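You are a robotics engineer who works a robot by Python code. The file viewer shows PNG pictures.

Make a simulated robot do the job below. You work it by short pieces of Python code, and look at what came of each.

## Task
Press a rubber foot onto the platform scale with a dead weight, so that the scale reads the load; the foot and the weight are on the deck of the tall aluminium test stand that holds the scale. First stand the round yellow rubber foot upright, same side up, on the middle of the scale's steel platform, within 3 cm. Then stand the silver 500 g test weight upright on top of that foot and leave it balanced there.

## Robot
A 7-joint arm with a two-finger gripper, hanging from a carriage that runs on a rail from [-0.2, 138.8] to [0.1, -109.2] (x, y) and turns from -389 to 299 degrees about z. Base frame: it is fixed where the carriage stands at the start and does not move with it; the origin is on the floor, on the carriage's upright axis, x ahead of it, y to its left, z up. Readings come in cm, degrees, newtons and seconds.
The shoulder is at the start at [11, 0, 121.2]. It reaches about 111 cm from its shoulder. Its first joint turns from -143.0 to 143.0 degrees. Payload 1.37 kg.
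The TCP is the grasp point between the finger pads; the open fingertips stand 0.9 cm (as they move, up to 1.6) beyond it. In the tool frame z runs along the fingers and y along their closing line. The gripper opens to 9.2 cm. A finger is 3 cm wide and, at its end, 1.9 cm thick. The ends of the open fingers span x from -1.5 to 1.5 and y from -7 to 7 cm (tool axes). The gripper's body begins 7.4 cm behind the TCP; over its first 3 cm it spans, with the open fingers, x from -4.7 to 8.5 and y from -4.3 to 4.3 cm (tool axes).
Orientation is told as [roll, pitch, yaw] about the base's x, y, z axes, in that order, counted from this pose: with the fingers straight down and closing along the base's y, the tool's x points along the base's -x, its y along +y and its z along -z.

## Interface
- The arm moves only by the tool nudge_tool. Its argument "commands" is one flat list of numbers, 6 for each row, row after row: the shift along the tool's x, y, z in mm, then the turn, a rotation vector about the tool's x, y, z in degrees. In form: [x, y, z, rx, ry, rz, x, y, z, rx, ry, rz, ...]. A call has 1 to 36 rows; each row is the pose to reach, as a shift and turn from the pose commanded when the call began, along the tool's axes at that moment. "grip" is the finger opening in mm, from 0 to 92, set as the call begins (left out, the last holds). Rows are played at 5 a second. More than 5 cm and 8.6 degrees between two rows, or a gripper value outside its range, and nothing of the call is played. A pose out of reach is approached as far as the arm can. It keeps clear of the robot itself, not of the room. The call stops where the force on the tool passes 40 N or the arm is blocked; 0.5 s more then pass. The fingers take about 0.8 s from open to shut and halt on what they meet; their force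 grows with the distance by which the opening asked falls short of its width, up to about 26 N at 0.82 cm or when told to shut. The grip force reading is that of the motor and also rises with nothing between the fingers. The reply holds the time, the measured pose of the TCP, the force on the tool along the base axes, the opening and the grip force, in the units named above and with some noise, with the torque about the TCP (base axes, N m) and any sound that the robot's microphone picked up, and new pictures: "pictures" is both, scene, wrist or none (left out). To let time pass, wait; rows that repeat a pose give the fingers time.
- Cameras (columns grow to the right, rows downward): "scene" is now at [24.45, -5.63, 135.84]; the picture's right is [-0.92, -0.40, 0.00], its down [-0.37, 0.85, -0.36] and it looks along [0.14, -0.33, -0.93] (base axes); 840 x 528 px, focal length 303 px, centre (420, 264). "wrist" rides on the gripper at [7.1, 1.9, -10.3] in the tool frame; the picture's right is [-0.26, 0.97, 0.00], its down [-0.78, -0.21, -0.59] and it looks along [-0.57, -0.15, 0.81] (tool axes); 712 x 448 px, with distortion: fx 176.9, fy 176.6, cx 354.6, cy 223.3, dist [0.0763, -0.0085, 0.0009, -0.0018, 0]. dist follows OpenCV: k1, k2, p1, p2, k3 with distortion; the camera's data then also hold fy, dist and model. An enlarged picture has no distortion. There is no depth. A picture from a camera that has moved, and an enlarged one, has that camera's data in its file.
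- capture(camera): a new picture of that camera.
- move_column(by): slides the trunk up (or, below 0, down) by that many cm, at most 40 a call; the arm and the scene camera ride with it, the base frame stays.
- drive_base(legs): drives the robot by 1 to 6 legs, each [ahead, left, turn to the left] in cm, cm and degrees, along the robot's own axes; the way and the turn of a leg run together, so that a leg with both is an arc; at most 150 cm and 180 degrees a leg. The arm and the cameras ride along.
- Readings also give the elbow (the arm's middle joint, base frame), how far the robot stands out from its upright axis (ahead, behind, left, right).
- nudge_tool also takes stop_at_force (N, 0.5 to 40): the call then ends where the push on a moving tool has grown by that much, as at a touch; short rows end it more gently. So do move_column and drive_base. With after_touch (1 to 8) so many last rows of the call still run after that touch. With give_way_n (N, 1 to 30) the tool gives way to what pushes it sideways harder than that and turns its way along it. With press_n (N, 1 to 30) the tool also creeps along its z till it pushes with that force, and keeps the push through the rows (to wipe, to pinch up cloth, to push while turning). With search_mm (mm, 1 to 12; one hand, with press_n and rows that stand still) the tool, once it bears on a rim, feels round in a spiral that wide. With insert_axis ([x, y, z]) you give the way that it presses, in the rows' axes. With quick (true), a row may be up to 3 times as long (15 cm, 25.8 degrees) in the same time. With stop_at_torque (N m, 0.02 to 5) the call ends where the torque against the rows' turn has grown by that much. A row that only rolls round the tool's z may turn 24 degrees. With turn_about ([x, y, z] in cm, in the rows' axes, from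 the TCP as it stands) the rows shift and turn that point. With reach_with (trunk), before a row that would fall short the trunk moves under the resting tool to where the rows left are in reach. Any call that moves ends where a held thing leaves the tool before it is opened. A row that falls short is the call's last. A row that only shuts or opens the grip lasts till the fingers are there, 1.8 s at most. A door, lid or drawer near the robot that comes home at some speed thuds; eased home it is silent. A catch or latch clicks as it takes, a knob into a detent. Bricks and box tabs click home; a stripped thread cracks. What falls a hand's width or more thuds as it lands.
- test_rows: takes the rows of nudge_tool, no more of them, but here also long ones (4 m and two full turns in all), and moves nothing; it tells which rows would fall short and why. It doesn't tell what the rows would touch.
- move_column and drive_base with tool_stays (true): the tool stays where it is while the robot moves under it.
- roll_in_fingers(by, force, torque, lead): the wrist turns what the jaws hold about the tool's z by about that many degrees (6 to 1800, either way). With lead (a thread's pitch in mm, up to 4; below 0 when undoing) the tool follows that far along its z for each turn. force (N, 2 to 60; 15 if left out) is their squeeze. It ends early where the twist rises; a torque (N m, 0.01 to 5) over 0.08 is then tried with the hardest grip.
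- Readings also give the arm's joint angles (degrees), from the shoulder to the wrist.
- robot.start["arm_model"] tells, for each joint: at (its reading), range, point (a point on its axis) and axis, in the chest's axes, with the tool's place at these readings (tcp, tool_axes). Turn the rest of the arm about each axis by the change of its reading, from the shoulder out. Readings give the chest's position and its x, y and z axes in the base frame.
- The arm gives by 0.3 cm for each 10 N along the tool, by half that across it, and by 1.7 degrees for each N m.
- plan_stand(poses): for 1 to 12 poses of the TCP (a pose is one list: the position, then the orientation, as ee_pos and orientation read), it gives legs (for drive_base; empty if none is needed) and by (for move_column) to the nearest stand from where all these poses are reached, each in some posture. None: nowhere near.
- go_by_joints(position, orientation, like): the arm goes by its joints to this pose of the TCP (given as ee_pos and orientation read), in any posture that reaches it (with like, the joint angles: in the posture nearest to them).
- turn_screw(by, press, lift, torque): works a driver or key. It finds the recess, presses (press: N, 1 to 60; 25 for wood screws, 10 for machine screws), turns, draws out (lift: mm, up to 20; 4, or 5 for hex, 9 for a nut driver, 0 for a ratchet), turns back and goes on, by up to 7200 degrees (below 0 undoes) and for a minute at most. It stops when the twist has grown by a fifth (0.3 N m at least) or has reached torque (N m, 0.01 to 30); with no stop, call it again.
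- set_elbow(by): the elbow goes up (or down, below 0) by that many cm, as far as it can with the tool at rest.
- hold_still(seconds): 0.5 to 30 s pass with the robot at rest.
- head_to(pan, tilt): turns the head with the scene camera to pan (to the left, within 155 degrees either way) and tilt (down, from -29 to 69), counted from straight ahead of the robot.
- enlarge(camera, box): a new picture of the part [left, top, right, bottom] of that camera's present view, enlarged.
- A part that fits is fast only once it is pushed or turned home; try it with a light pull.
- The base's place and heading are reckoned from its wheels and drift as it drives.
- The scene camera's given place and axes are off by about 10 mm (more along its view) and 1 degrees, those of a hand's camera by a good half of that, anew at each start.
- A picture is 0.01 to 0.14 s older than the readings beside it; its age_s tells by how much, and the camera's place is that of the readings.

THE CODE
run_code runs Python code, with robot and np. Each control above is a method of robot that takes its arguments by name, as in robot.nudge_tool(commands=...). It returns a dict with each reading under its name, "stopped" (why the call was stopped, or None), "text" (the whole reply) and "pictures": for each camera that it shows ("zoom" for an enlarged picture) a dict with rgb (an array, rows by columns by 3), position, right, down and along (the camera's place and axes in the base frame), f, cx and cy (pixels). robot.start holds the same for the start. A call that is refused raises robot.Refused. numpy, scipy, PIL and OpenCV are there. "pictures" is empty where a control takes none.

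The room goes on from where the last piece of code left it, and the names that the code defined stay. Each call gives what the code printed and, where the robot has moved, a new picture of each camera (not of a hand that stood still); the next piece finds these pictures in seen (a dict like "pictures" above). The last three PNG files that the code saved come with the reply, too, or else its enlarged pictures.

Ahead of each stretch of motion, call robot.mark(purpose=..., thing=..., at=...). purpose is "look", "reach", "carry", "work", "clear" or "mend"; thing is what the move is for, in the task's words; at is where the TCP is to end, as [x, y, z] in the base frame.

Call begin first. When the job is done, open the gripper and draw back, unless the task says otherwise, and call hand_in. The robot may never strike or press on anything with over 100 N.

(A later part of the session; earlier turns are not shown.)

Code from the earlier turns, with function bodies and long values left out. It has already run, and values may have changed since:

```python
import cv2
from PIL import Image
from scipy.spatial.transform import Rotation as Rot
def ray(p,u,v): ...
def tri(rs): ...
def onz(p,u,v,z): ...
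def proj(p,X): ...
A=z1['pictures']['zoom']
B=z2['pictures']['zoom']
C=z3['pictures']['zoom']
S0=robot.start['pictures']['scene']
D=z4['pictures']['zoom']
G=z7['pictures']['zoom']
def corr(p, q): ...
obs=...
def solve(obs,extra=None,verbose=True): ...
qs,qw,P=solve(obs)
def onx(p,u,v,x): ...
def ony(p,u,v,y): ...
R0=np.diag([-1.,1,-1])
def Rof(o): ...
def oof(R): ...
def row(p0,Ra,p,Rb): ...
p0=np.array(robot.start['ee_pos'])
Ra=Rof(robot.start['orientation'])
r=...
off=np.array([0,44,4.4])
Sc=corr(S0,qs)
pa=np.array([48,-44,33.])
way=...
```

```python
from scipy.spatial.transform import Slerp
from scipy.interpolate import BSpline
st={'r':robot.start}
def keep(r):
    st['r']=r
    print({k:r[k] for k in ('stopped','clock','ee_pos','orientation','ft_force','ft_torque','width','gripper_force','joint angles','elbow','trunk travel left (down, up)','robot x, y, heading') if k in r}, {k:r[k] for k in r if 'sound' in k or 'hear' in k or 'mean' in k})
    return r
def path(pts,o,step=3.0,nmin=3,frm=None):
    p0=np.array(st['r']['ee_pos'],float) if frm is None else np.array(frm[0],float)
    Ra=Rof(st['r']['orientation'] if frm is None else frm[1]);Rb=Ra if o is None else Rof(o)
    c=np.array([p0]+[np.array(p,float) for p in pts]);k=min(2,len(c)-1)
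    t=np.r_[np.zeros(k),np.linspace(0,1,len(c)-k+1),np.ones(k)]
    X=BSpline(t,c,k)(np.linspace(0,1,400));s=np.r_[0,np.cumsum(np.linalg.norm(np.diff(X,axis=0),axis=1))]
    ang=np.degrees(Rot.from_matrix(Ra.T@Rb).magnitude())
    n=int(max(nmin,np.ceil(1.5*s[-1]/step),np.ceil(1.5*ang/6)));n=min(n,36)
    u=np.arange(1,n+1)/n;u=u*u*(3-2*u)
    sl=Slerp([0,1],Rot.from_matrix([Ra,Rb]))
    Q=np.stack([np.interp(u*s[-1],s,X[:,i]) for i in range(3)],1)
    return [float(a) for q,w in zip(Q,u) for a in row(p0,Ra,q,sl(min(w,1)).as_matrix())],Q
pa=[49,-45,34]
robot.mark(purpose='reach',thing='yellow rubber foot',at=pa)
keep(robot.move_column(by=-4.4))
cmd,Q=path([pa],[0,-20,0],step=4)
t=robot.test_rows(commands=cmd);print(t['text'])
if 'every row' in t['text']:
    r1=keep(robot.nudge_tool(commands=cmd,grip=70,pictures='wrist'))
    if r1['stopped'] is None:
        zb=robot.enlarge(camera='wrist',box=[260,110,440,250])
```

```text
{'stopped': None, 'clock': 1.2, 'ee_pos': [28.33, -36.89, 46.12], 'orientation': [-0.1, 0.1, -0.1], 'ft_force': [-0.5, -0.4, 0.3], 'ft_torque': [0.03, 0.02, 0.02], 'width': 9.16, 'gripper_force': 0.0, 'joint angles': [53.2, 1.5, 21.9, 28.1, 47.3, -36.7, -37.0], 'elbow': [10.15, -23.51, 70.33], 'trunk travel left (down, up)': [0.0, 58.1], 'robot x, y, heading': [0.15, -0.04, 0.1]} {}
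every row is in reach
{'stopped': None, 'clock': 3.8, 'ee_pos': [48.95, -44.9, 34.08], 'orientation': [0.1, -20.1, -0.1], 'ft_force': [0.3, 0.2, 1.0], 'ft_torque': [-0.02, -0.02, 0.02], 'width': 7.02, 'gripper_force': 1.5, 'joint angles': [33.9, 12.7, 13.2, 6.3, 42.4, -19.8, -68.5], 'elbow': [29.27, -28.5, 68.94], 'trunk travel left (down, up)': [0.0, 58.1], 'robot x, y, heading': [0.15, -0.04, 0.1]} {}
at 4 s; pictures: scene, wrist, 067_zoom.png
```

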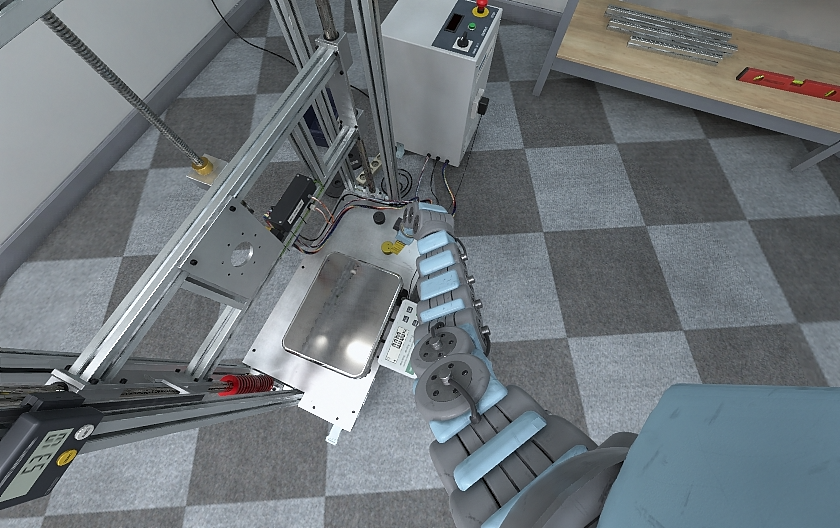

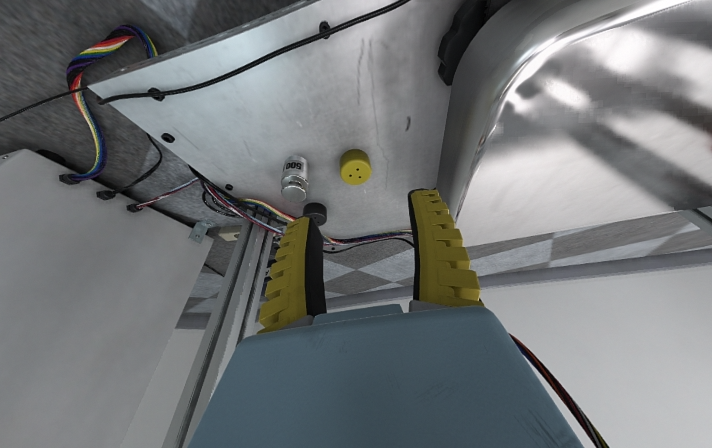

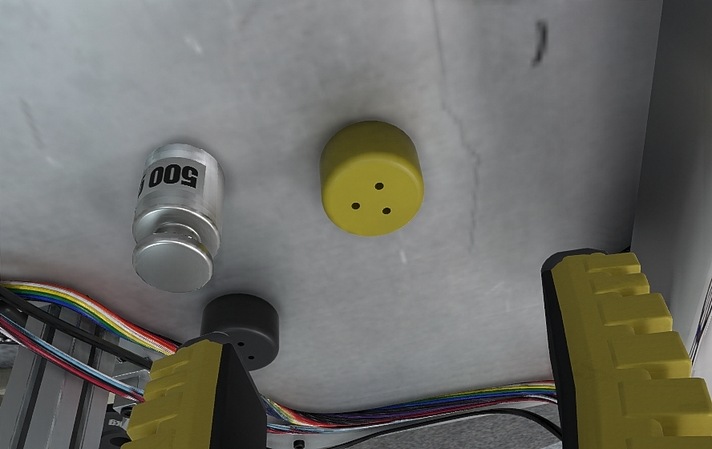

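```python
M1=zb['pictures']['zoom'];W1=seen['wrist']
zc=robot.enlarge(camera='wrist',box=[70,10,350,200]);M2=zc['pictures']['zoom']
zd=robot.enlarge(camera='wrist',box=[420,0,712,280]);M3=zd['pictures']['zoom']
def dark(p,u,v,r=6):
    g=p['rgb'].astype(float)[...,:2].mean(2);u0,v0=int(round(u)),int(round(v))
    w=g[v0-r:v0+r+1,u0-r:u0+r+1];w=np.clip((np.median(np.r_[w[0],w[-1]])+w.min())/2+5-w,0,None)
    yy,xx=np.mgrid[-r:r+1,-r:r+1];return (u0+(w*xx).sum()/w.sum(),v0+(w*yy).sum()/w.sum())
hA=[dark(A,*a) for a in [(343,397),(341,372),(318,387)]]
hB=[dark(B,*a) for a in [(431,172),(410,187),(439,194)]]
hM=[dark(M1,*a) for a in [(379,186),(355,206),(387,211)]]
for a,b,m in zip(hA,hB,hM): print(a,b,m,tri([ray(corr(A,qs),*a),ray(corr(B,qw),*b),ray(corr(M1,qw),*m)]))
```

```text
(np.float64(343.021021021021), np.float64(397.4924924924925)) (np.float64(431.1989604389258), np.float64(171.5233901241698)) (np.float64(378.8191419141914), np.float64(185.64488448844884)) (array([ 55.88, -45.07,  19.16]), [0.02, 0.09, 0.08])
(np.float64(340.28807740324595), np.float64(371.4282147315855)) (np.float64(410.2274599542334), np.float64(187.4691075514874)) (np.float64(355.3514839034205), np.float64(205.46592052313883)) (array([ 56.69, -46.44,  19.14]), [0.01, 0.09, 0.08])
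(np.float64(316.9498259860789), np.float64(387.3591937354988)) (np.float64(439.05020988052956), np.float64(193.07620277688085)) (np.float64(386.1970702045329), np.float64(210.4726368159204)) (array([ 57.46, -45.07,  19.16]), [0.02, 0.1, 0.08])
at 4 s; pictures: 069_zoom.png, 070_zoom.png
```

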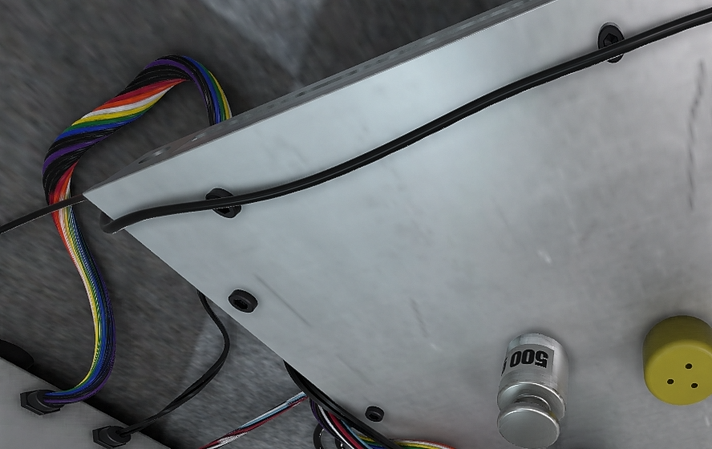

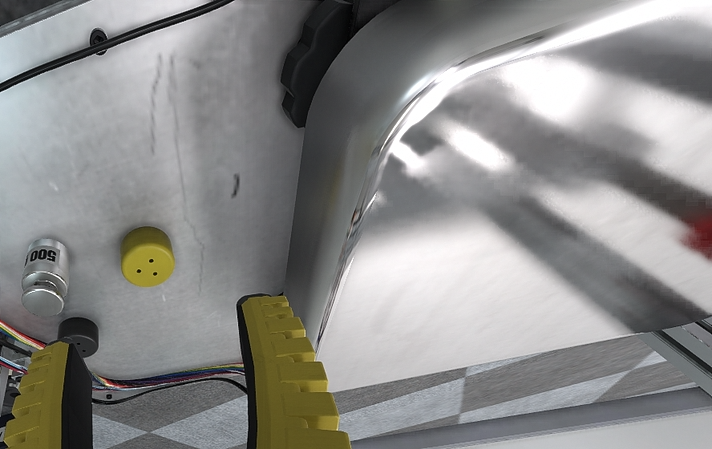

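```python
obs['yellow']=[('s',A,*np.mean(hA,0)),('w',B,*np.mean(hB,0)),('w',M1,*np.mean(hM,0))]
obs['weight'].append(('w',M1,172.5,266))
obs['dc1'].append(('w',M2,83,194));obs['s2'].append(('w',M2,241,301));obs['s1'].append(('w',M2,222,204));obs['s3'].append(('w',M2,611,44))
qs,qw,P=solve(obs)
r2=keep(robot.drive_base(legs=[[0,-44,0]],tool_stays=True))
print(r2['text'])
```

```text
cost 7.394085168343283 52
[-4.000e-02 -1.500e-01  1.180e+00 -9.100e-01 -2.000e-01  8.600e-01
 -3.100e-01 -1.500e-01 -9.900e-01 -7.000e-02  1.400e-01 -2.400e-01
  1.903e+01 -2.167e+01 -2.680e+00  4.928e+01]
[0.43 0.46 0.41 0.24 0.25 0.19 0.3  0.26 0.29 0.21 0.09 0.16 0.46 0.41
 0.   0.26]
yellow [ 56.33 -45.36  19.59] [0.33 0.32 0.33]
black [ 65.34 -56.38  19.6 ] [0.35 0.35 0.35]
weight [ 54.37 -54.44  22.71] [0.33 0.33 0.33]
dc1 [ 40.31 -68.78  16.6 ] [0.33 0.39 0.37]
dc2 [40.45 19.24 16.6 ] [0.42 0.46 0.37]
s1 [ 42.15 -63.37  16.95] [0.33 0.37 0.35]
s2 [ 45.96 -67.16  16.95] [0.33 0.38 0.35]
s3 [ 41.86 -44.46  16.93] [0.33 0.32 0.35]
s4 [42.01 13.43 16.94] [0.41 0.43 0.36]
s5 [46.13 17.32 16.95] [0.42 0.44 0.36]
s6 [55.1  17.29 16.94] [0.45 0.44 0.36]
b1 [ 33.64 -24.42  25.53] [0.35 0.32 0.51]
b2 [ 33.62 -20.94  25.47] [0.35 0.32 0.48]
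b3 [ 37.21 -24.39  26.14] [0.35 0.32 0.49]
b4 [ 37.08 -20.87  26.01] [0.35 0.32 0.47]
f1 [ 19.03 -21.67  -0.  ] [0.46 0.41 0.05]
f2 [ -3.39 -87.66   0.  ] [0.5  0.51 0.05]
f3 [ -47.6  -109.43   -0.  ] [0.68 0.63 0.05]
f4 [-69.38 -65.22   0.  ] [0.78 0.56 0.05]
f5 [-25.17 -43.45   0.  ] [0.59 0.45 0.05]
f6 [ 40.81 -65.88  -0.  ] [0.38 0.43 0.05]
f7 [  18.37 -131.86    0.  ] [0.47 0.65 0.05]
{'stopped': None, 'clock': 12.9, 'ee_pos': [49.02, -45.53, 33.94], 'orientation': [0.2, -20.1, -0.9], 'ft_force': [-0.2, 0.2, 0.5], 'ft_torque': [-0.02, 0.06, -0.01], 'width': 7.02, 'gripper_force': 1.4, 'joint angles': [3.1, -4.1, -0.9, 26.5, -0.3, -24.6, -3.7], 'elbow': [17.63, -43.8, 60.07], 'trunk travel left (down, up)': [-0.1, 58.0], 'robot x, y, heading': [0.34, -43.55, -0.7]} {}
clock: 12.9
ee_pos: [49.02, -45.53, 33.94]
orientation: [0.2, -20.1, -0.9]
ft_force: [-0.2, 0.2, 0.5]
ft_torque: [-0.02, 0.06, -0.01]
width: 7.02
gripper_force: 1.4
joint angles: [3.1, -4.1, -0.9, 26.5, -0.3, -24.6, -3.7]
elbow: [17.63, -43.8, 60.07]
trunk travel left (down, up): [-0.1, 58.0]
robot x, y, heading: [0.34, -43.55, -0.7]
stands out: [50.8, 14.0, 10.0, 11.1]
chest position: [0.21, -43.77, 108.39]
chest axes: [[0.9999, -0.0141, 0.0], [0.0141, 0.9999, 0.0003], [0.0, -0.0003, 1.0]]
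head pan, tilt: [-66.5, 68.8]
at 13 s; pictures: scene, wrist
```

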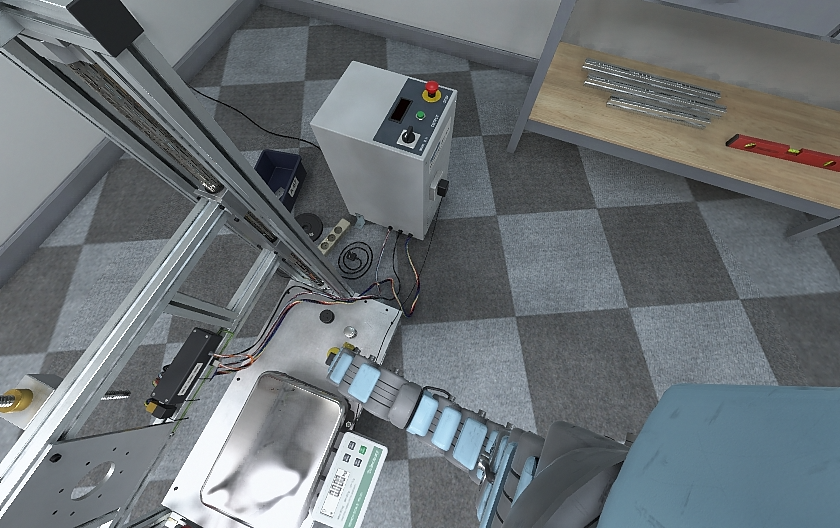

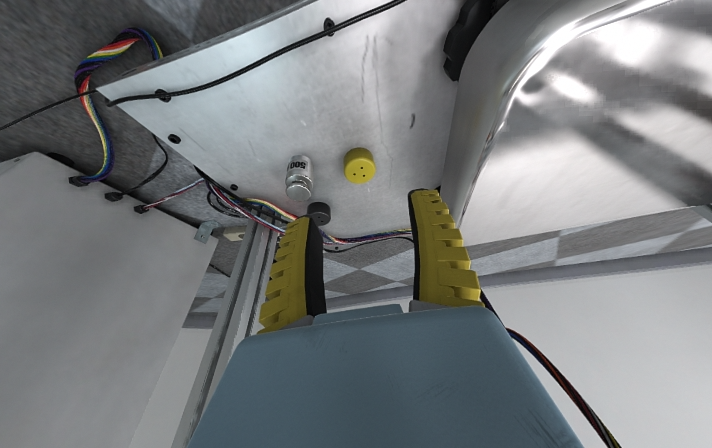

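```python
S2=seen['scene'];W2=seen['wrist']
N1=robot.enlarge(camera='wrist',box=[260,110,440,250])['pictures']['zoom']
N2=robot.enlarge(camera='wrist',box=[70,10,350,200])['pictures']['zoom']
N3=robot.enlarge(camera='scene',box=[120,280,420,528])['pictures']['zoom']
for n in ('yellow','weight'): print(n,proj(corr(N1,qw),P[n]))
for n in ('dc1','s1','s2','s3'): print(n,proj(corr(N2,qw),P[n]))
for n in ('dc1','s2','weight','black','b1','b2'): print(n,proj(corr(N3,qs),P[n]))
```

```text
yellow [388.34161356 193.72898439]
weight [189.44767406 260.28060661]
dc1 [104.80061542 195.79448057]
s1 [240.18869457 203.59573419]
s2 [258.08560672 301.12796844]
s3 [624.77463864  36.09744231]
dc1 [702.4261941   66.96316961]
s2 [669.50590902  63.20631656]
weight [587.54425935 108.08118517]
black [539.9056212   75.95303741]
b1 [618.73376606 360.31910252]
b2 [608.20893467 386.75876961]
at 13 s; pictures: 073_zoom.png, 074_zoom.png, 075_zoom.png
```

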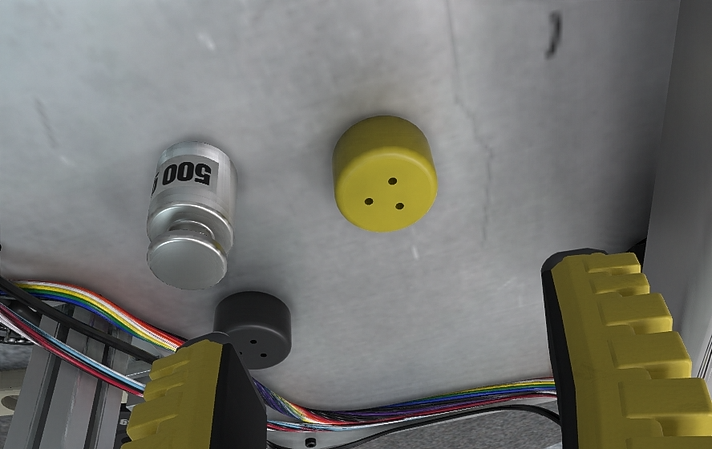

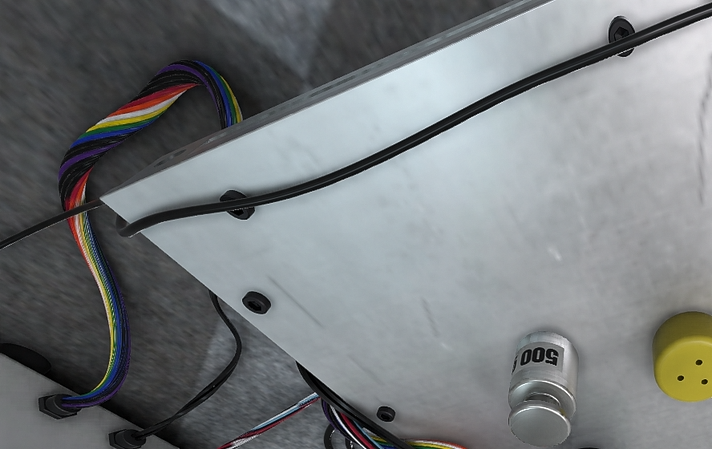

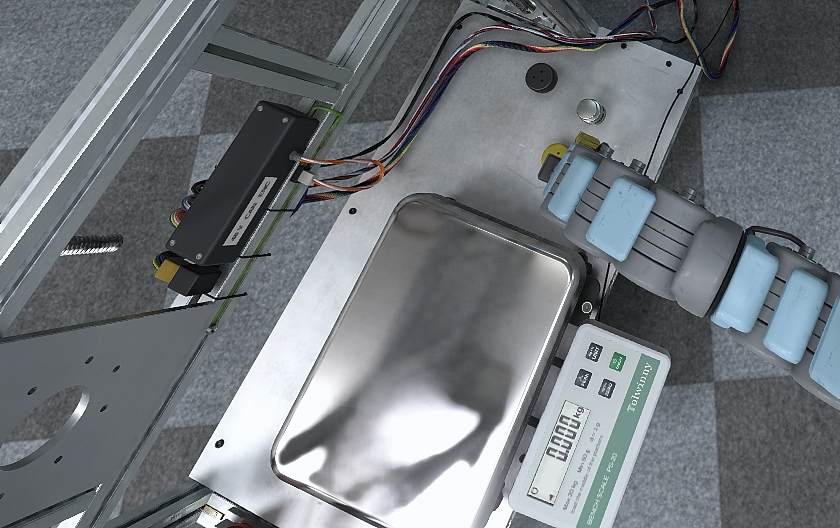

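```python
N1c=corr(N1,qw);N3c=corr(N3,qs);Cc=corr(C,qs);Gc=corr(G,qs);Dc=corr(D,qw)
hN=[dark(N1,*a) for a in [(392,181),(369,201),(400,206)]]
ft=onz(N1c,*np.mean(hN,0),19.59);wt=onz(N1c,187,263.5,22.71);print(ft,wt)
print('wire loop',tri([ray(Cc,384,79),ray(N3c,383,168)]))
print('box corner',tri([ray(Cc,298,104),ray(N3c,240,260)]))
print('screw',tri([ray(Gc,245,102),ray(N3c,352,211)]),tri([ray(Gc,90,368),ray(N3c,219,443)]))
print('plate hole',tri([ray(Gc,103,96),ray(N3c,86,408)]))
for z in (25,26,27,28):
    print(z,'-y edge',onz(Gc,380,64,z),onz(Gc,530,120,z),onz(N3c,440,206,z),onz(N3c,550,250,z),'+y',onz(Gc,210,376,z),onz(N3c,300,494,z),onz(Dc,440,362,z),'back',onz(Gc,190,325,z),onz(Dc,415,386,z))
def circ(c,r,z,n=60):
    a=np.linspace(0,2*np.pi,n);return np.stack([c[0]+r*np.cos(a),c[1]+r*np.sin(a),np.full(n,z)],1)
def draw(p,curves,name,s=2,crop=None):
    im=cv2.resize(p['rgb'],None,fx=s,fy=s,interpolation=cv2.INTER_CUBIC).copy()
    for X in curves:
        for u,v in np.atleast_2d(proj(p,X)): cv2.circle(im,(int((u+.5)*s),int((v+.5)*s)),1,(255,0,0),-1)
    if crop: im=im[crop[1]*s:crop[3]*s,crop[0]*s:crop[2]*s]
    Image.fromarray(im).save(name)
pp=np.array(r2['ee_pos']);RR=Rof(r2['orientation'])
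fing=[np.array([pp+RR@[x,y,1.3] for x in np.linspace(-1.5,1.5,10)]) for y in(-3.5,3.5)]+[np.array([pp+RR@[1.5,y,z] for z in np.linspace(-2,1.3,10)]) for y in(-3.5,3.5)]
draw(N1c,[circ(ft,2.45,19.4),circ(ft,2.45,16.8),circ(wt,1.7,22.6),circ(wt,1.95,16.7),circ(wt,1.95,20.8)]+fing,'o.png',crop=[100,80,680,400])
```

```text
[ 56.41 -45.45  19.59] [ 54.52 -54.64  22.71]
wire loop (array([ 67.85, -37.4 ,  46.74]), [0.23, 0.23])
box corner (array([ 71.09, -25.78,  57.77]), [0.04, 0.04])
screw (array([ 84.25, -25.19,  17.43]), [0.07, 0.07]) (array([84.5 ,  9.48, 17.13]), [0.07, 0.07])
plate hole (array([ 70.58, -13.85,  65.41]), [0.64, 0.64])
25 -y edge [ 68.   -34.24  25.  ] [ 48.77 -34.74  25.  ] [ 68.14 -32.57  25.  ] [ 49.52 -33.41  25.  ] +y [68.22  4.2  25.  ] [66.63  5.93 25.  ] [70.13  7.05 25.  ] back [72.94  0.46 25.  ] [75.35  4.94 25.  ]
26 -y edge [ 67.61 -33.98  26.  ] [ 48.55 -34.48  26.  ] [ 67.73 -32.74  26.  ] [ 49.29 -33.57  26.  ] +y [67.82  4.1  26.  ] [66.24  5.4  26.  ] [68.76  5.9  26.  ] back [72.5  0.4 26. ] [73.84  3.85 26.  ]
27 -y edge [ 67.21 -33.72  27.  ] [ 48.33 -34.22  27.  ] [ 67.32 -32.91  27.  ] [ 49.05 -33.73  27.  ] +y [67.42  4.01 27.  ] [65.84  4.86 27.  ] [67.4   4.74 27.  ] back [72.06  0.34 27.  ] [72.33  2.75 27.  ]
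28 -y edge [ 66.82 -33.47  28.  ] [ 48.12 -33.96  28.  ] [ 66.9  -33.07  28.  ] [ 48.82 -33.89  28.  ] +y [67.03  3.91 28.  ] [65.44  4.33 28.  ] [66.03  3.59 28.  ] back [71.63  0.28 28.  ] [70.83  1.65 28.  ]
at 13 s; pictures: o.png
```

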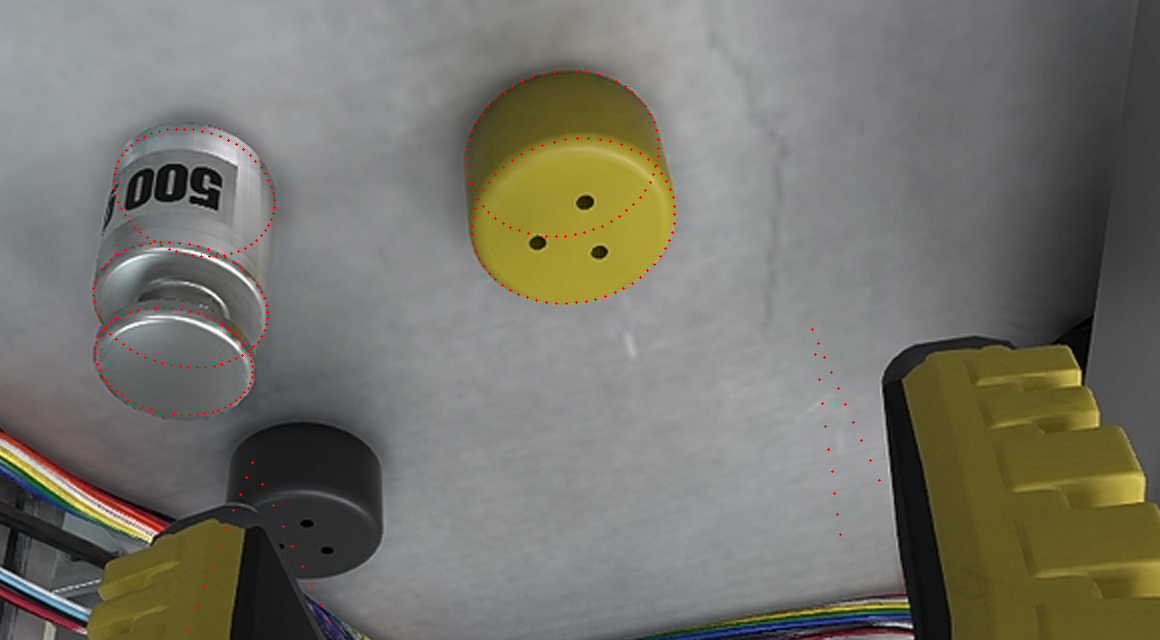

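```python
N4=robot.enlarge(camera='wrist',box=[235,175,505,345])['pictures']['zoom']
Image.fromarray(cv2.resize(N4['rgb'],None,fx=2,fy=2,interpolation=cv2.INTER_CUBIC)).save('o.png')
print(N4['f'])
```

```text
478.4
at 13 s; pictures: o.png
```

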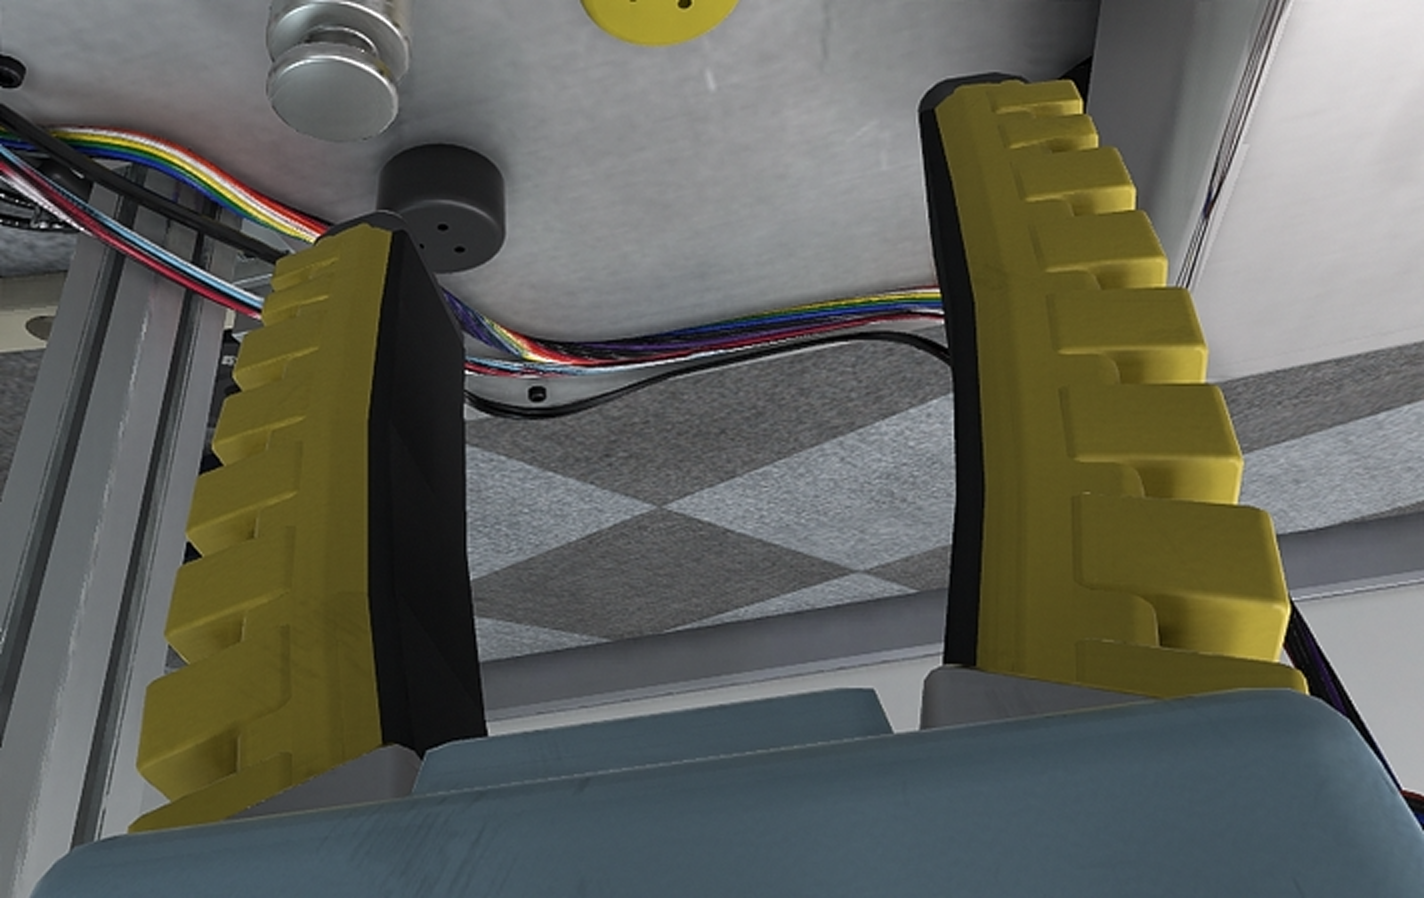

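```python
N4t=dict(N4);N4t['position']=RR.T@(N4['position']-pp)
for k in('right','down','along'):N4t[k]=RR.T@N4[k]
print(N4t['position'],N4t['right'],N4t['along'])
pairs=[((392,232),(934,110)),((406,231),(920,109)),((382,743),(976,669)),((277,259),(1073,81)),((370,398),(974,288)),((147,686),(1268,511))]
def fx(q,x=1.5):
    c=corr(N4t,q);out=[]
    for l,r in pairs:
        ab=[]
        for uv in(l,r):
            o,d=ray(c,uv[0]/2-.25,uv[1]/2-.25);ab.append(o+d*(x-o[0])/d[0])
        out.append(ab)
    return np.array(out)
print(fx(qw).round(2).reshape(-1,6));print(fx(np.zeros(6)).round(2).reshape(-1,6))
def extra(P,q):
    f=fx(q['w'])
    return np.r_[(f[:,0,1]+f[:,1,1])/.1,(f[:,0,2]-f[:,1,2])/.15,(f[1,1,1]-f[1,0,1]-7.1)/.2]
qs2,qw2,P2=solve(obs,extra)
print(fx(qw2).round(2).reshape(-1,6))
```

```text
[  7.08276981   2.04582761 -10.44348415] [-2.62345282e-01  9.64977971e-01  7.67495579e-04] [-0.56846695 -0.15519054  0.80796478]
[[ 1.5  -3.23 -0.29  1.5   4.12 -0.33]
 [ 1.5  -3.01 -0.35  1.5   3.97 -0.23]
 [ 1.5  -1.7  -7.55  1.5   2.59 -7.61]
 [ 1.5  -4.97 -0.31  1.5   5.78 -0.39]
 [ 1.5  -2.74 -3.65  1.5   3.64 -3.82]
 [ 1.5  -4.03 -6.76  1.5   4.84 -6.76]]
[[ 1.5  -2.55 -0.82  1.5   3.95 -0.91]
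 [ 1.5  -2.35 -0.87  1.5   3.82 -0.82]
 [ 1.5  -1.19 -7.25  1.5   2.6  -7.32]
 [ 1.5  -4.09 -0.82  1.5   5.41 -0.98]
 [ 1.5  -2.11 -3.8   1.5   3.52 -3.98]
 [ 1.5  -3.25 -6.55  1.5   4.57 -6.58]]
cost 10.242908528738061 65
[  0.05  -0.13   1.35  -0.76  -0.14   0.8   -0.73  -0.17  -0.92  -0.07
   0.12  -0.32  18.94 -22.15  -2.68  49.31]
[0.42 0.45 0.37 0.21 0.23 0.17 0.03 0.21 0.24 0.18 0.09 0.13 0.32 0.25
 0.   0.25]
yellow [ 56.27 -45.79  19.48] [0.24 0.08 0.31]
black [ 65.31 -56.82  19.49] [0.28 0.14 0.33]
weight [ 54.33 -54.87  22.61] [0.24 0.11 0.32]
dc1 [ 40.27 -69.28  16.49] [0.23 0.2  0.36]
dc2 [40.3  18.78 16.49] [0.29 0.31 0.36]
s1 [ 42.11 -63.85  16.83] [0.22 0.16 0.34]
s2 [ 45.93 -67.65  16.82] [0.23 0.17 0.33]
s3 [ 41.8  -44.9   16.81] [0.22 0.08 0.34]
s4 [41.87 12.99 16.82] [0.29 0.28 0.34]
s5 [45.98 16.88 16.82] [0.3  0.3  0.34]
s6 [54.95 16.85 16.82] [0.33 0.3  0.34]
b1 [ 33.57 -24.83  25.36] [0.24 0.14 0.5 ]
b2 [ 33.53 -21.35  25.3 ] [0.23 0.15 0.47]
b3 [ 37.13 -24.79  25.98] [0.25 0.14 0.48]
b4 [ 37.   -21.28  25.85] [0.24 0.15 0.45]
f1 [ 18.94 -22.15  -0.  ] [0.32 0.24 0.05]
f2 [ -3.45 -88.19  -0.  ] [0.37 0.36 0.05]
f3 [ -47.66 -110.01   -0.  ] [0.56 0.5  0.05]
f4 [-69.49 -65.79  -0.  ] [0.63 0.41 0.05]
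f5 [-25.27 -43.97   0.  ] [0.44 0.29 0.05]
f6 [ 40.76 -66.36  -0.  ] [0.27 0.28 0.05]
f7 [  18.36 -132.4     0.  ] [0.38 0.53 0.05]
[[ 1.5  -3.72 -0.07  1.5   3.73 -0.1 ]
 [ 1.5  -3.5  -0.13  1.5   3.58  0.  ]
 [ 1.5  -2.16 -7.43  1.5   2.19 -7.49]
 [ 1.5  -5.48 -0.1   1.5   5.42 -0.16]
 [ 1.5  -3.22 -3.49  1.5   3.24 -3.64]
 [ 1.5  -4.51 -6.64  1.5   4.46 -6.63]]
at 13 s; pictures: none, as the robot has not moved
```

```python
qs,qw,P=qs2,qw2,P2
N1c=corr(N1,qw)
ft=onz(N1c,*np.mean(hN,0),19.48);wt=onz(N1c,187,263.5,22.61);print(ft,wt)
og=[0,-20,0];zt=Rof(og)[:,2]
g1=np.array([ft[0]-0.1,ft[1],18.7])
robot.mark(purpose='reach',thing='yellow rubber foot',at=[float(a) for a in g1])
cmd,Q=path([g1-zt*4],og,step=3)
r3=keep(robot.nudge_tool(commands=cmd,grip=68))
O1=robot.enlarge(camera='wrist',box=[220,100,460,270])['pictures']['zoom']
O1c=corr(O1,qw)
draw(O1c,[circ(ft,2.45,19.3),circ(ft,2.45,16.7),circ(wt,1.7,22.5),circ(wt,1.95,16.6),circ(wt,1.95,20.7),ft],'o.png')
```

```text
[ 56.35 -45.89  19.48] [ 54.46 -55.07  22.61]
{'stopped': None, 'clock': 14.7, 'ee_pos': [54.72, -45.78, 22.49], 'orientation': [0.1, -20.1, 0.1], 'ft_force': [-0.3, 0.7, 0.5], 'ft_torque': [-0.02, -0.01, 0.0], 'width': 6.8, 'gripper_force': 1.6, 'joint angles': [3.3, 2.8, -0.4, 13.8, 1.0, -14.6, -4.9], 'elbow': [26.79, -44.76, 58.27], 'trunk travel left (down, up)': [-0.1, 58.0], 'robot x, y, heading': [0.34, -43.55, -0.7]} {}
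at 15 s; pictures: scene, wrist, o.png
```

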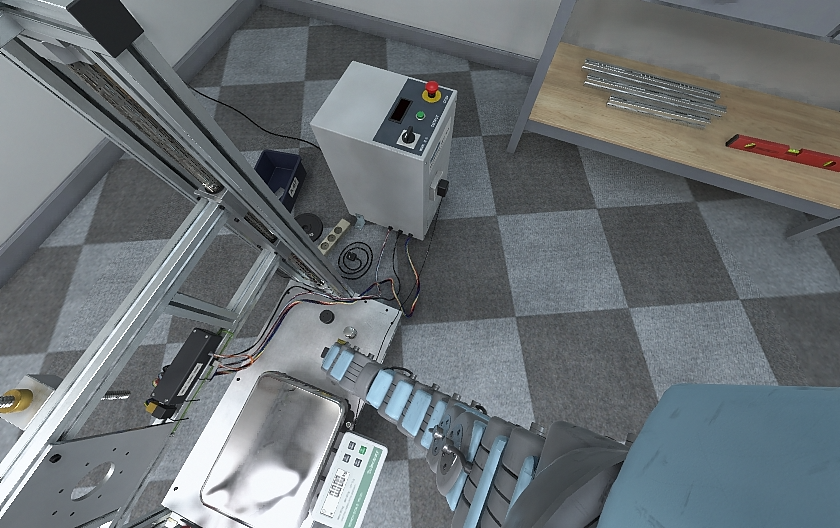

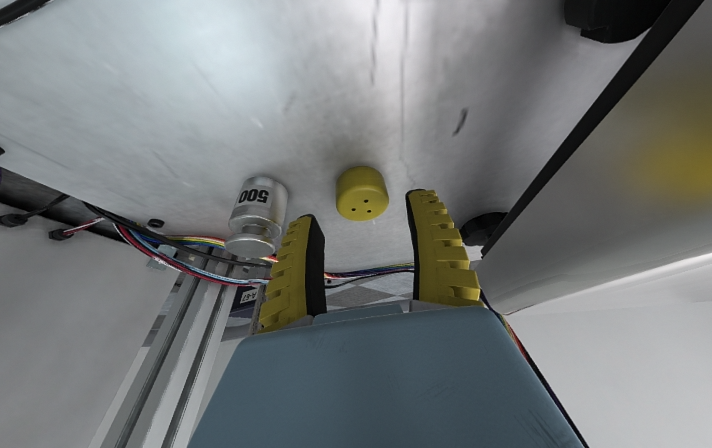

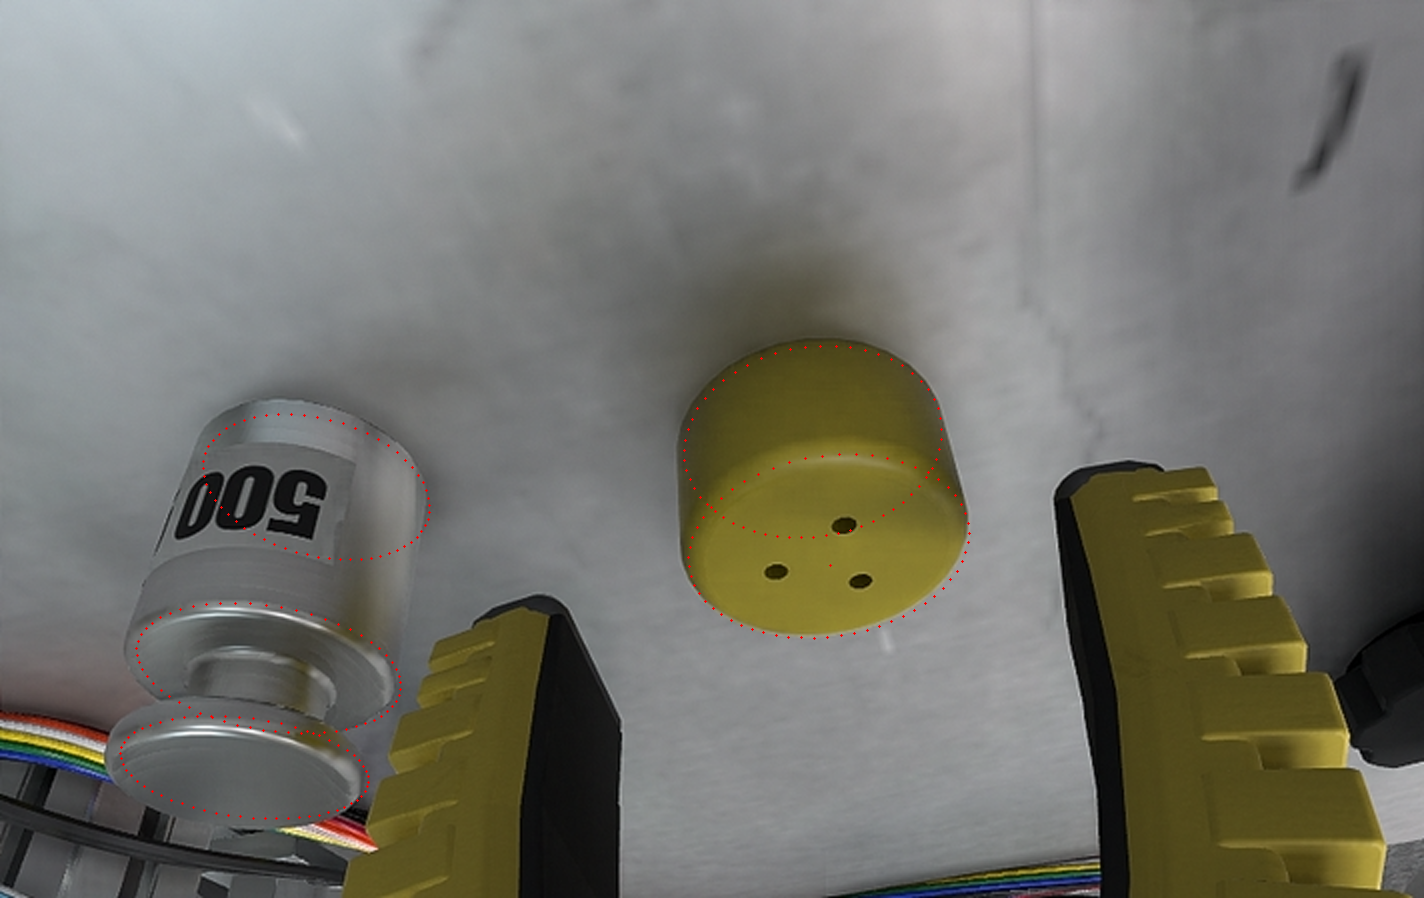

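```python
hO=[dark(O1,*a,r=9) for a in [(422,262),(388,286),(430,290)]]
print(tri([ray(O1c,*np.mean(hO,0)),ray(N1c,*np.mean(hN,0))]),onz(O1c,*np.mean(hO,0),19.48))
g1=np.array([56.15,-45.9,18.5])
cmd,Q=path([g1],og,step=1.2)
r4=keep(robot.nudge_tool(commands=cmd,stop_at_force=5))
if r4['stopped'] is None:
    r5=keep(robot.nudge_tool(commands=[0]*6,grip=41))
O2=robot.enlarge(camera='wrist',box=[240,140,480,310])['pictures']['zoom']
```

```text
(array([ 56.72, -45.95,  19.04]), [0.02, 0.02]) [ 56.18 -45.91  19.48]
{'stopped': None, 'clock': 17.1, 'ee_pos': [56.09, -46.02, 18.54], 'orientation': [0.2, -20.1, 0.0], 'ft_force': [0.8, 0.2, 0.3], 'ft_torque': [-0.02, 0.01, -0.01], 'width': 6.8, 'gripper_force': 1.4, 'joint angles': [3.6, 7.1, -0.4, 6.1, 1.8, -8.6, -5.8], 'elbow': [32.67, -45.37, 59.27], 'trunk travel left (down, up)': [-0.1, 58.0], 'robot x, y, heading': [0.34, -43.55, -0.7]} {}
{'stopped': None, 'clock': 18.2, 'ee_pos': [56.21, -45.8, 18.7], 'orientation': [0.1, -19.9, -0.4], 'ft_force': [-0.3, -0.1, 1.4], 'ft_torque': [-0.02, 0.01, 0.0], 'width': 4.53, 'gripper_force': 11.3, 'joint angles': [3.3, 7.0, -0.4, 6.3, 1.4, -8.8, -4.7], 'elbow': [32.3, -45.09, 59.02], 'trunk travel left (down, up)': [-0.1, 58.0], 'robot x, y, heading': [0.34, -43.55, -0.7]} {'mean force': [-0.18, 0.25, 0.79]}
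at 18 s; pictures: scene, wrist, 082_zoom.png
```

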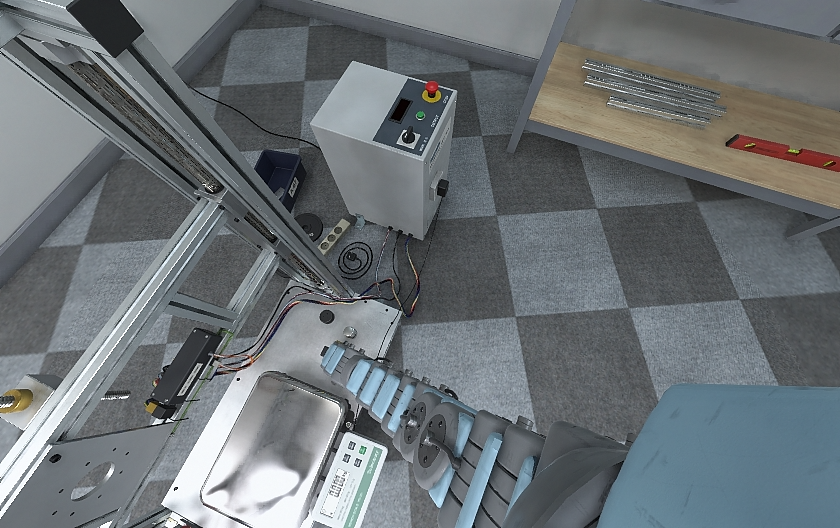

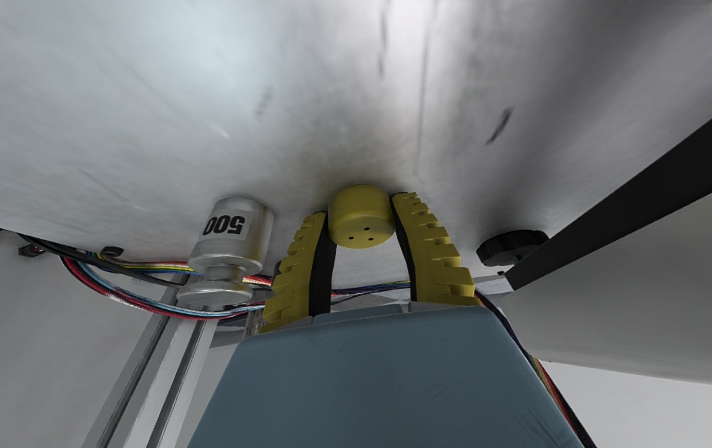

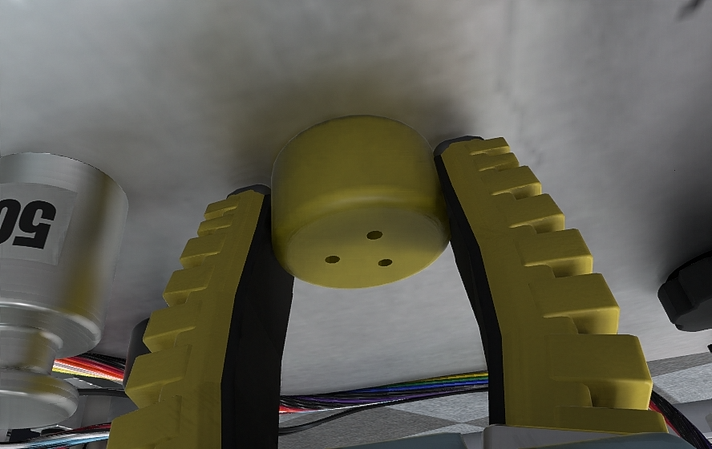

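```python
O2c=corr(O2,qw)
h2=[dark(O2,*a,r=11) for a in [(375,235),(332,259),(385,262)]]
for a,b,c in zip(hN,hO,h2): print(tri([ray(N1c,*a),ray(O1c,*b),ray(O2c,*c)]),onz(O1c,*b,19.4),onz(O2c,*c,19.4))
f2=onz(O2c,*np.mean(h2,0),19.4)
draw(O2c,[circ(f2,2.45,19.2),circ(f2,2.45,16.6),f2],'o.png')
N3c=corr(N3,qs);Gc=corr(G,qs);Dc=corr(D,qw);M3c=corr(M3,qw)
for z in (26.5,27.3,28):
    print(z,'-y',onz(Gc,380,64,z)[1],onz(Gc,530,120,z)[1],onz(N3c,440,206,z)[1],onz(N3c,550,250,z)[1],onz(M3c,345,270,z)[1],'+y',onz(Gc,210,376,z)[1],onz(Gc,390,448,z)[1],onz(N3c,300,494,z)[1],onz(Dc,440,362,z)[1],'back',onz(Gc,190,325,z)[0],onz(Gc,305,100,z)[0],onz(N3c,335,320,z)[0],onz(Dc,415,386,z)[0],onz(M3c,500,360,z)[0],'front',onz(Gc,555,170,z)[0],onz(Gc,445,425,z)[0],onz(N3c,530,400,z)[0],onz(M3c,540,40,z)[0])
```

```text
(array([ 55.45, -45.52,  19.55]), [0.1, 0.1, 0.15]) [ 55.51 -45.46  19.4 ] [ 55.73 -45.7   19.4 ]
(array([ 56.17, -46.86,  19.61]), [0.1, 0.09, 0.13]) [ 56.29 -46.84  19.4 ] [ 56.56 -47.07  19.4 ]
(array([ 57.03, -45.51,  19.54]), [0.09, 0.09, 0.13]) [ 57.09 -45.46  19.4 ] [ 57.35 -45.67  19.4 ]
26.5 -y -34.21 -34.71 -33.22 -34.06 -32.32 +y 3.66 2.64 4.58 4.77 back 72.1 73.19 73.25 72.76 75.47 front 43.33 42.71 42.67 44.46
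27.3 -y -34.0 -34.5 -33.35 -34.19 -32.91 +y 3.59 2.57 4.16 3.85 back 71.75 72.83 72.87 71.56 73.45 front 43.19 42.58 42.53 44.1
28 -y -33.82 -34.32 -33.47 -34.3 -33.43 +y 3.52 2.52 3.79 3.04 back 71.44 72.52 72.55 70.51 71.68 front 43.07 42.46 42.41 43.79
at 18 s; pictures: o.png
```

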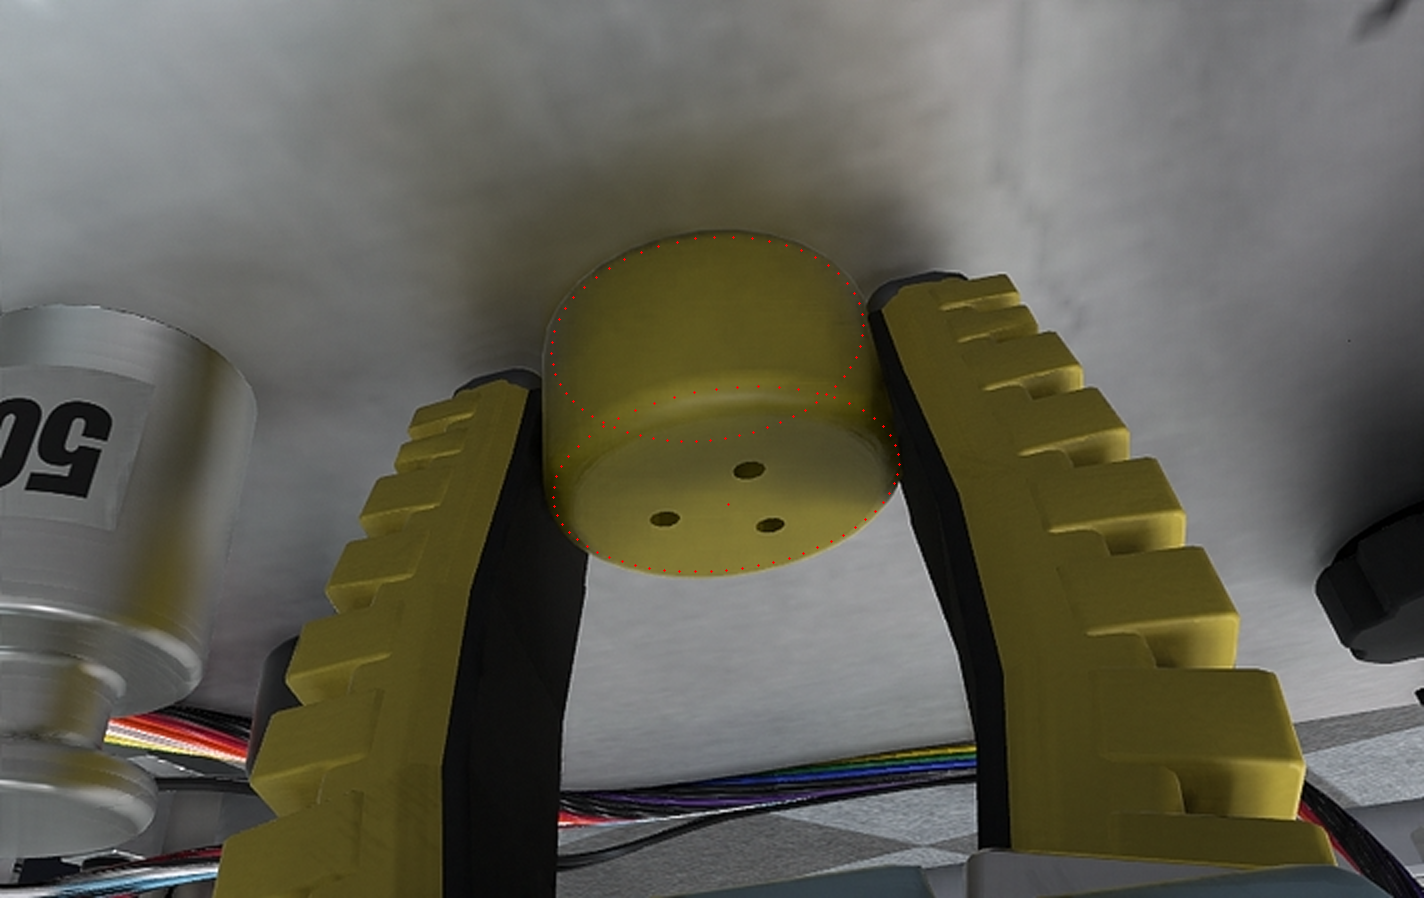

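```python
pc=np.array([57.6,-15.3])
robot.mark(purpose='carry',thing='yellow rubber foot',at=[57.6,-15.3,29.6])
cmd,Q=path([[56,-45.8,36],[*pc,36],[*pc,32.3]],og,step=3.5)
t=robot.test_rows(commands=cmd);print(t['text'],len(Q))
if 'every row' in t['text']:
    r6=keep(robot.nudge_tool(commands=cmd))
    O3=robot.enlarge(camera='wrist',box=[240,140,480,310])['pictures']['zoom']
    O4=robot.enlarge(camera='scene',box=[170,350,400,528])['pictures']['zoom']
```

```text
every row is in reach 19
{'stopped': None, 'clock': 22.4, 'ee_pos': [57.69, -15.39, 32.09], 'orientation': [-0.1, -19.9, 0.1], 'ft_force': [0.1, 0.2, -0.9], 'ft_torque': [-0.01, 0.02, 0.0], 'width': 4.53, 'gripper_force': 10.6, 'joint angles': [-17.9, 7.3, -11.8, 12.7, -34.8, -19.8, 37.0], 'elbow': [30.73, -25.88, 64.55], 'trunk travel left (down, up)': [-0.1, 58.0], 'robot x, y, heading': [0.34, -43.55, -0.7]} {}
at 22 s; pictures: scene, wrist, 086_zoom.png, 087_zoom.png
```

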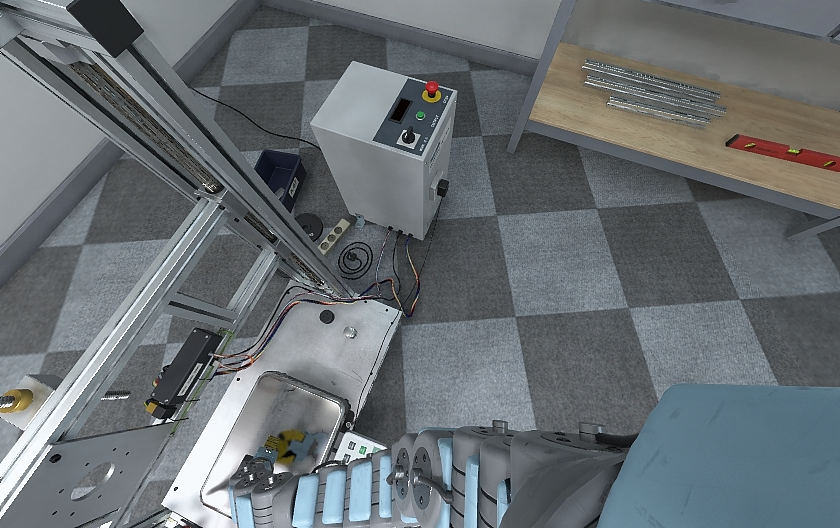

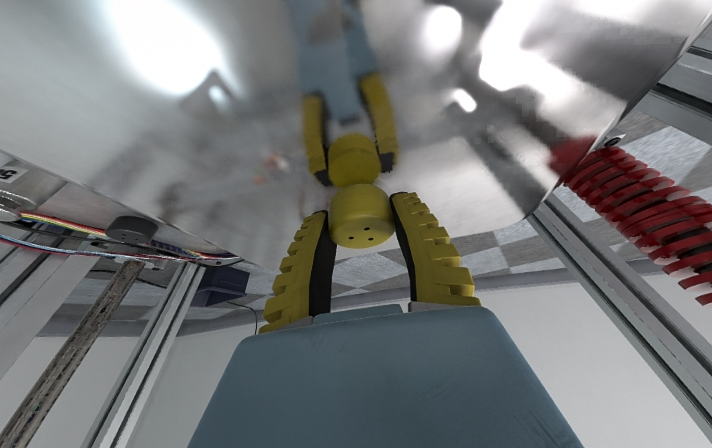

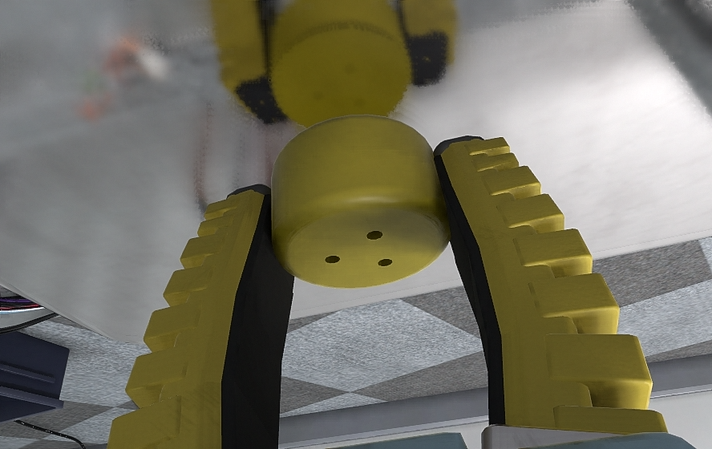

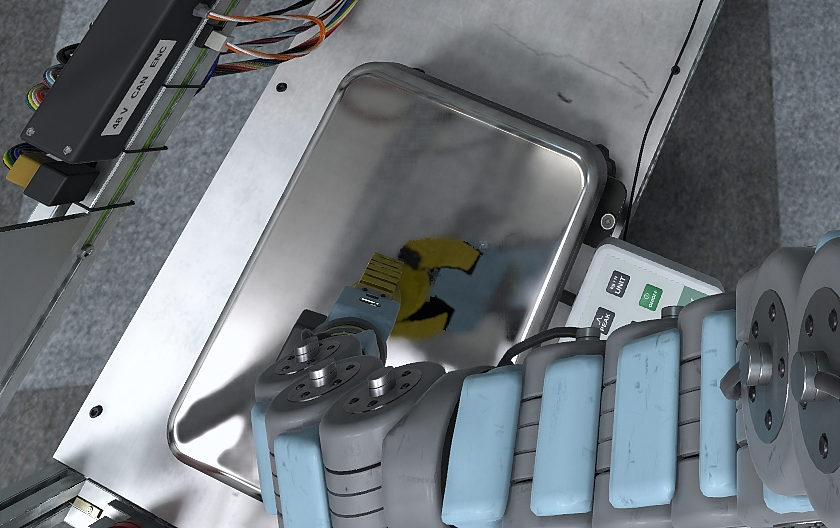

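```python
W6=corr(seen['wrist'],qw)
for z in (27,27.5,28):
    print(z,[onz(W6,*uv,z)[:2].tolist() for uv in [(10,156),(100,192),(200,238),(700,35),(620,118),(550,195),(480,235),(370,254)]])
O3c=corr(O3,qw)
h3=[dark(O3,*a,r=11) for a in [(375,235),(332,259),(385,262)]]
f3=onz(O3c,*np.mean(h3,0),32.09+0.85);print(f3,'mirror',onx(O3c,342,85,f3[0]))
```

```text
27 [[49.33, -35.87], [52.83, -35.28], [60.77, -35.28], [54.04, 3.87], [58.29, 3.83], [66.73, 4.43], [74.17, -0.11], [74.26, -17.01]]
27.5 [[49.21, -34.99], [52.57, -34.43], [60.2, -34.43], [53.74, 3.16], [57.81, 3.12], [65.92, 3.7], [73.07, -0.66], [73.15, -16.88]]
28 [[49.09, -34.12], [52.31, -33.58], [59.63, -33.58], [53.43, 2.46], [57.34, 2.42], [65.11, 2.97], [71.96, -1.21], [72.04, -16.76]]
[ 57.56 -15.46  32.94] mirror [ 57.56 -15.48  25.97]
at 22 s; pictures: none, as the robot has not moved
```

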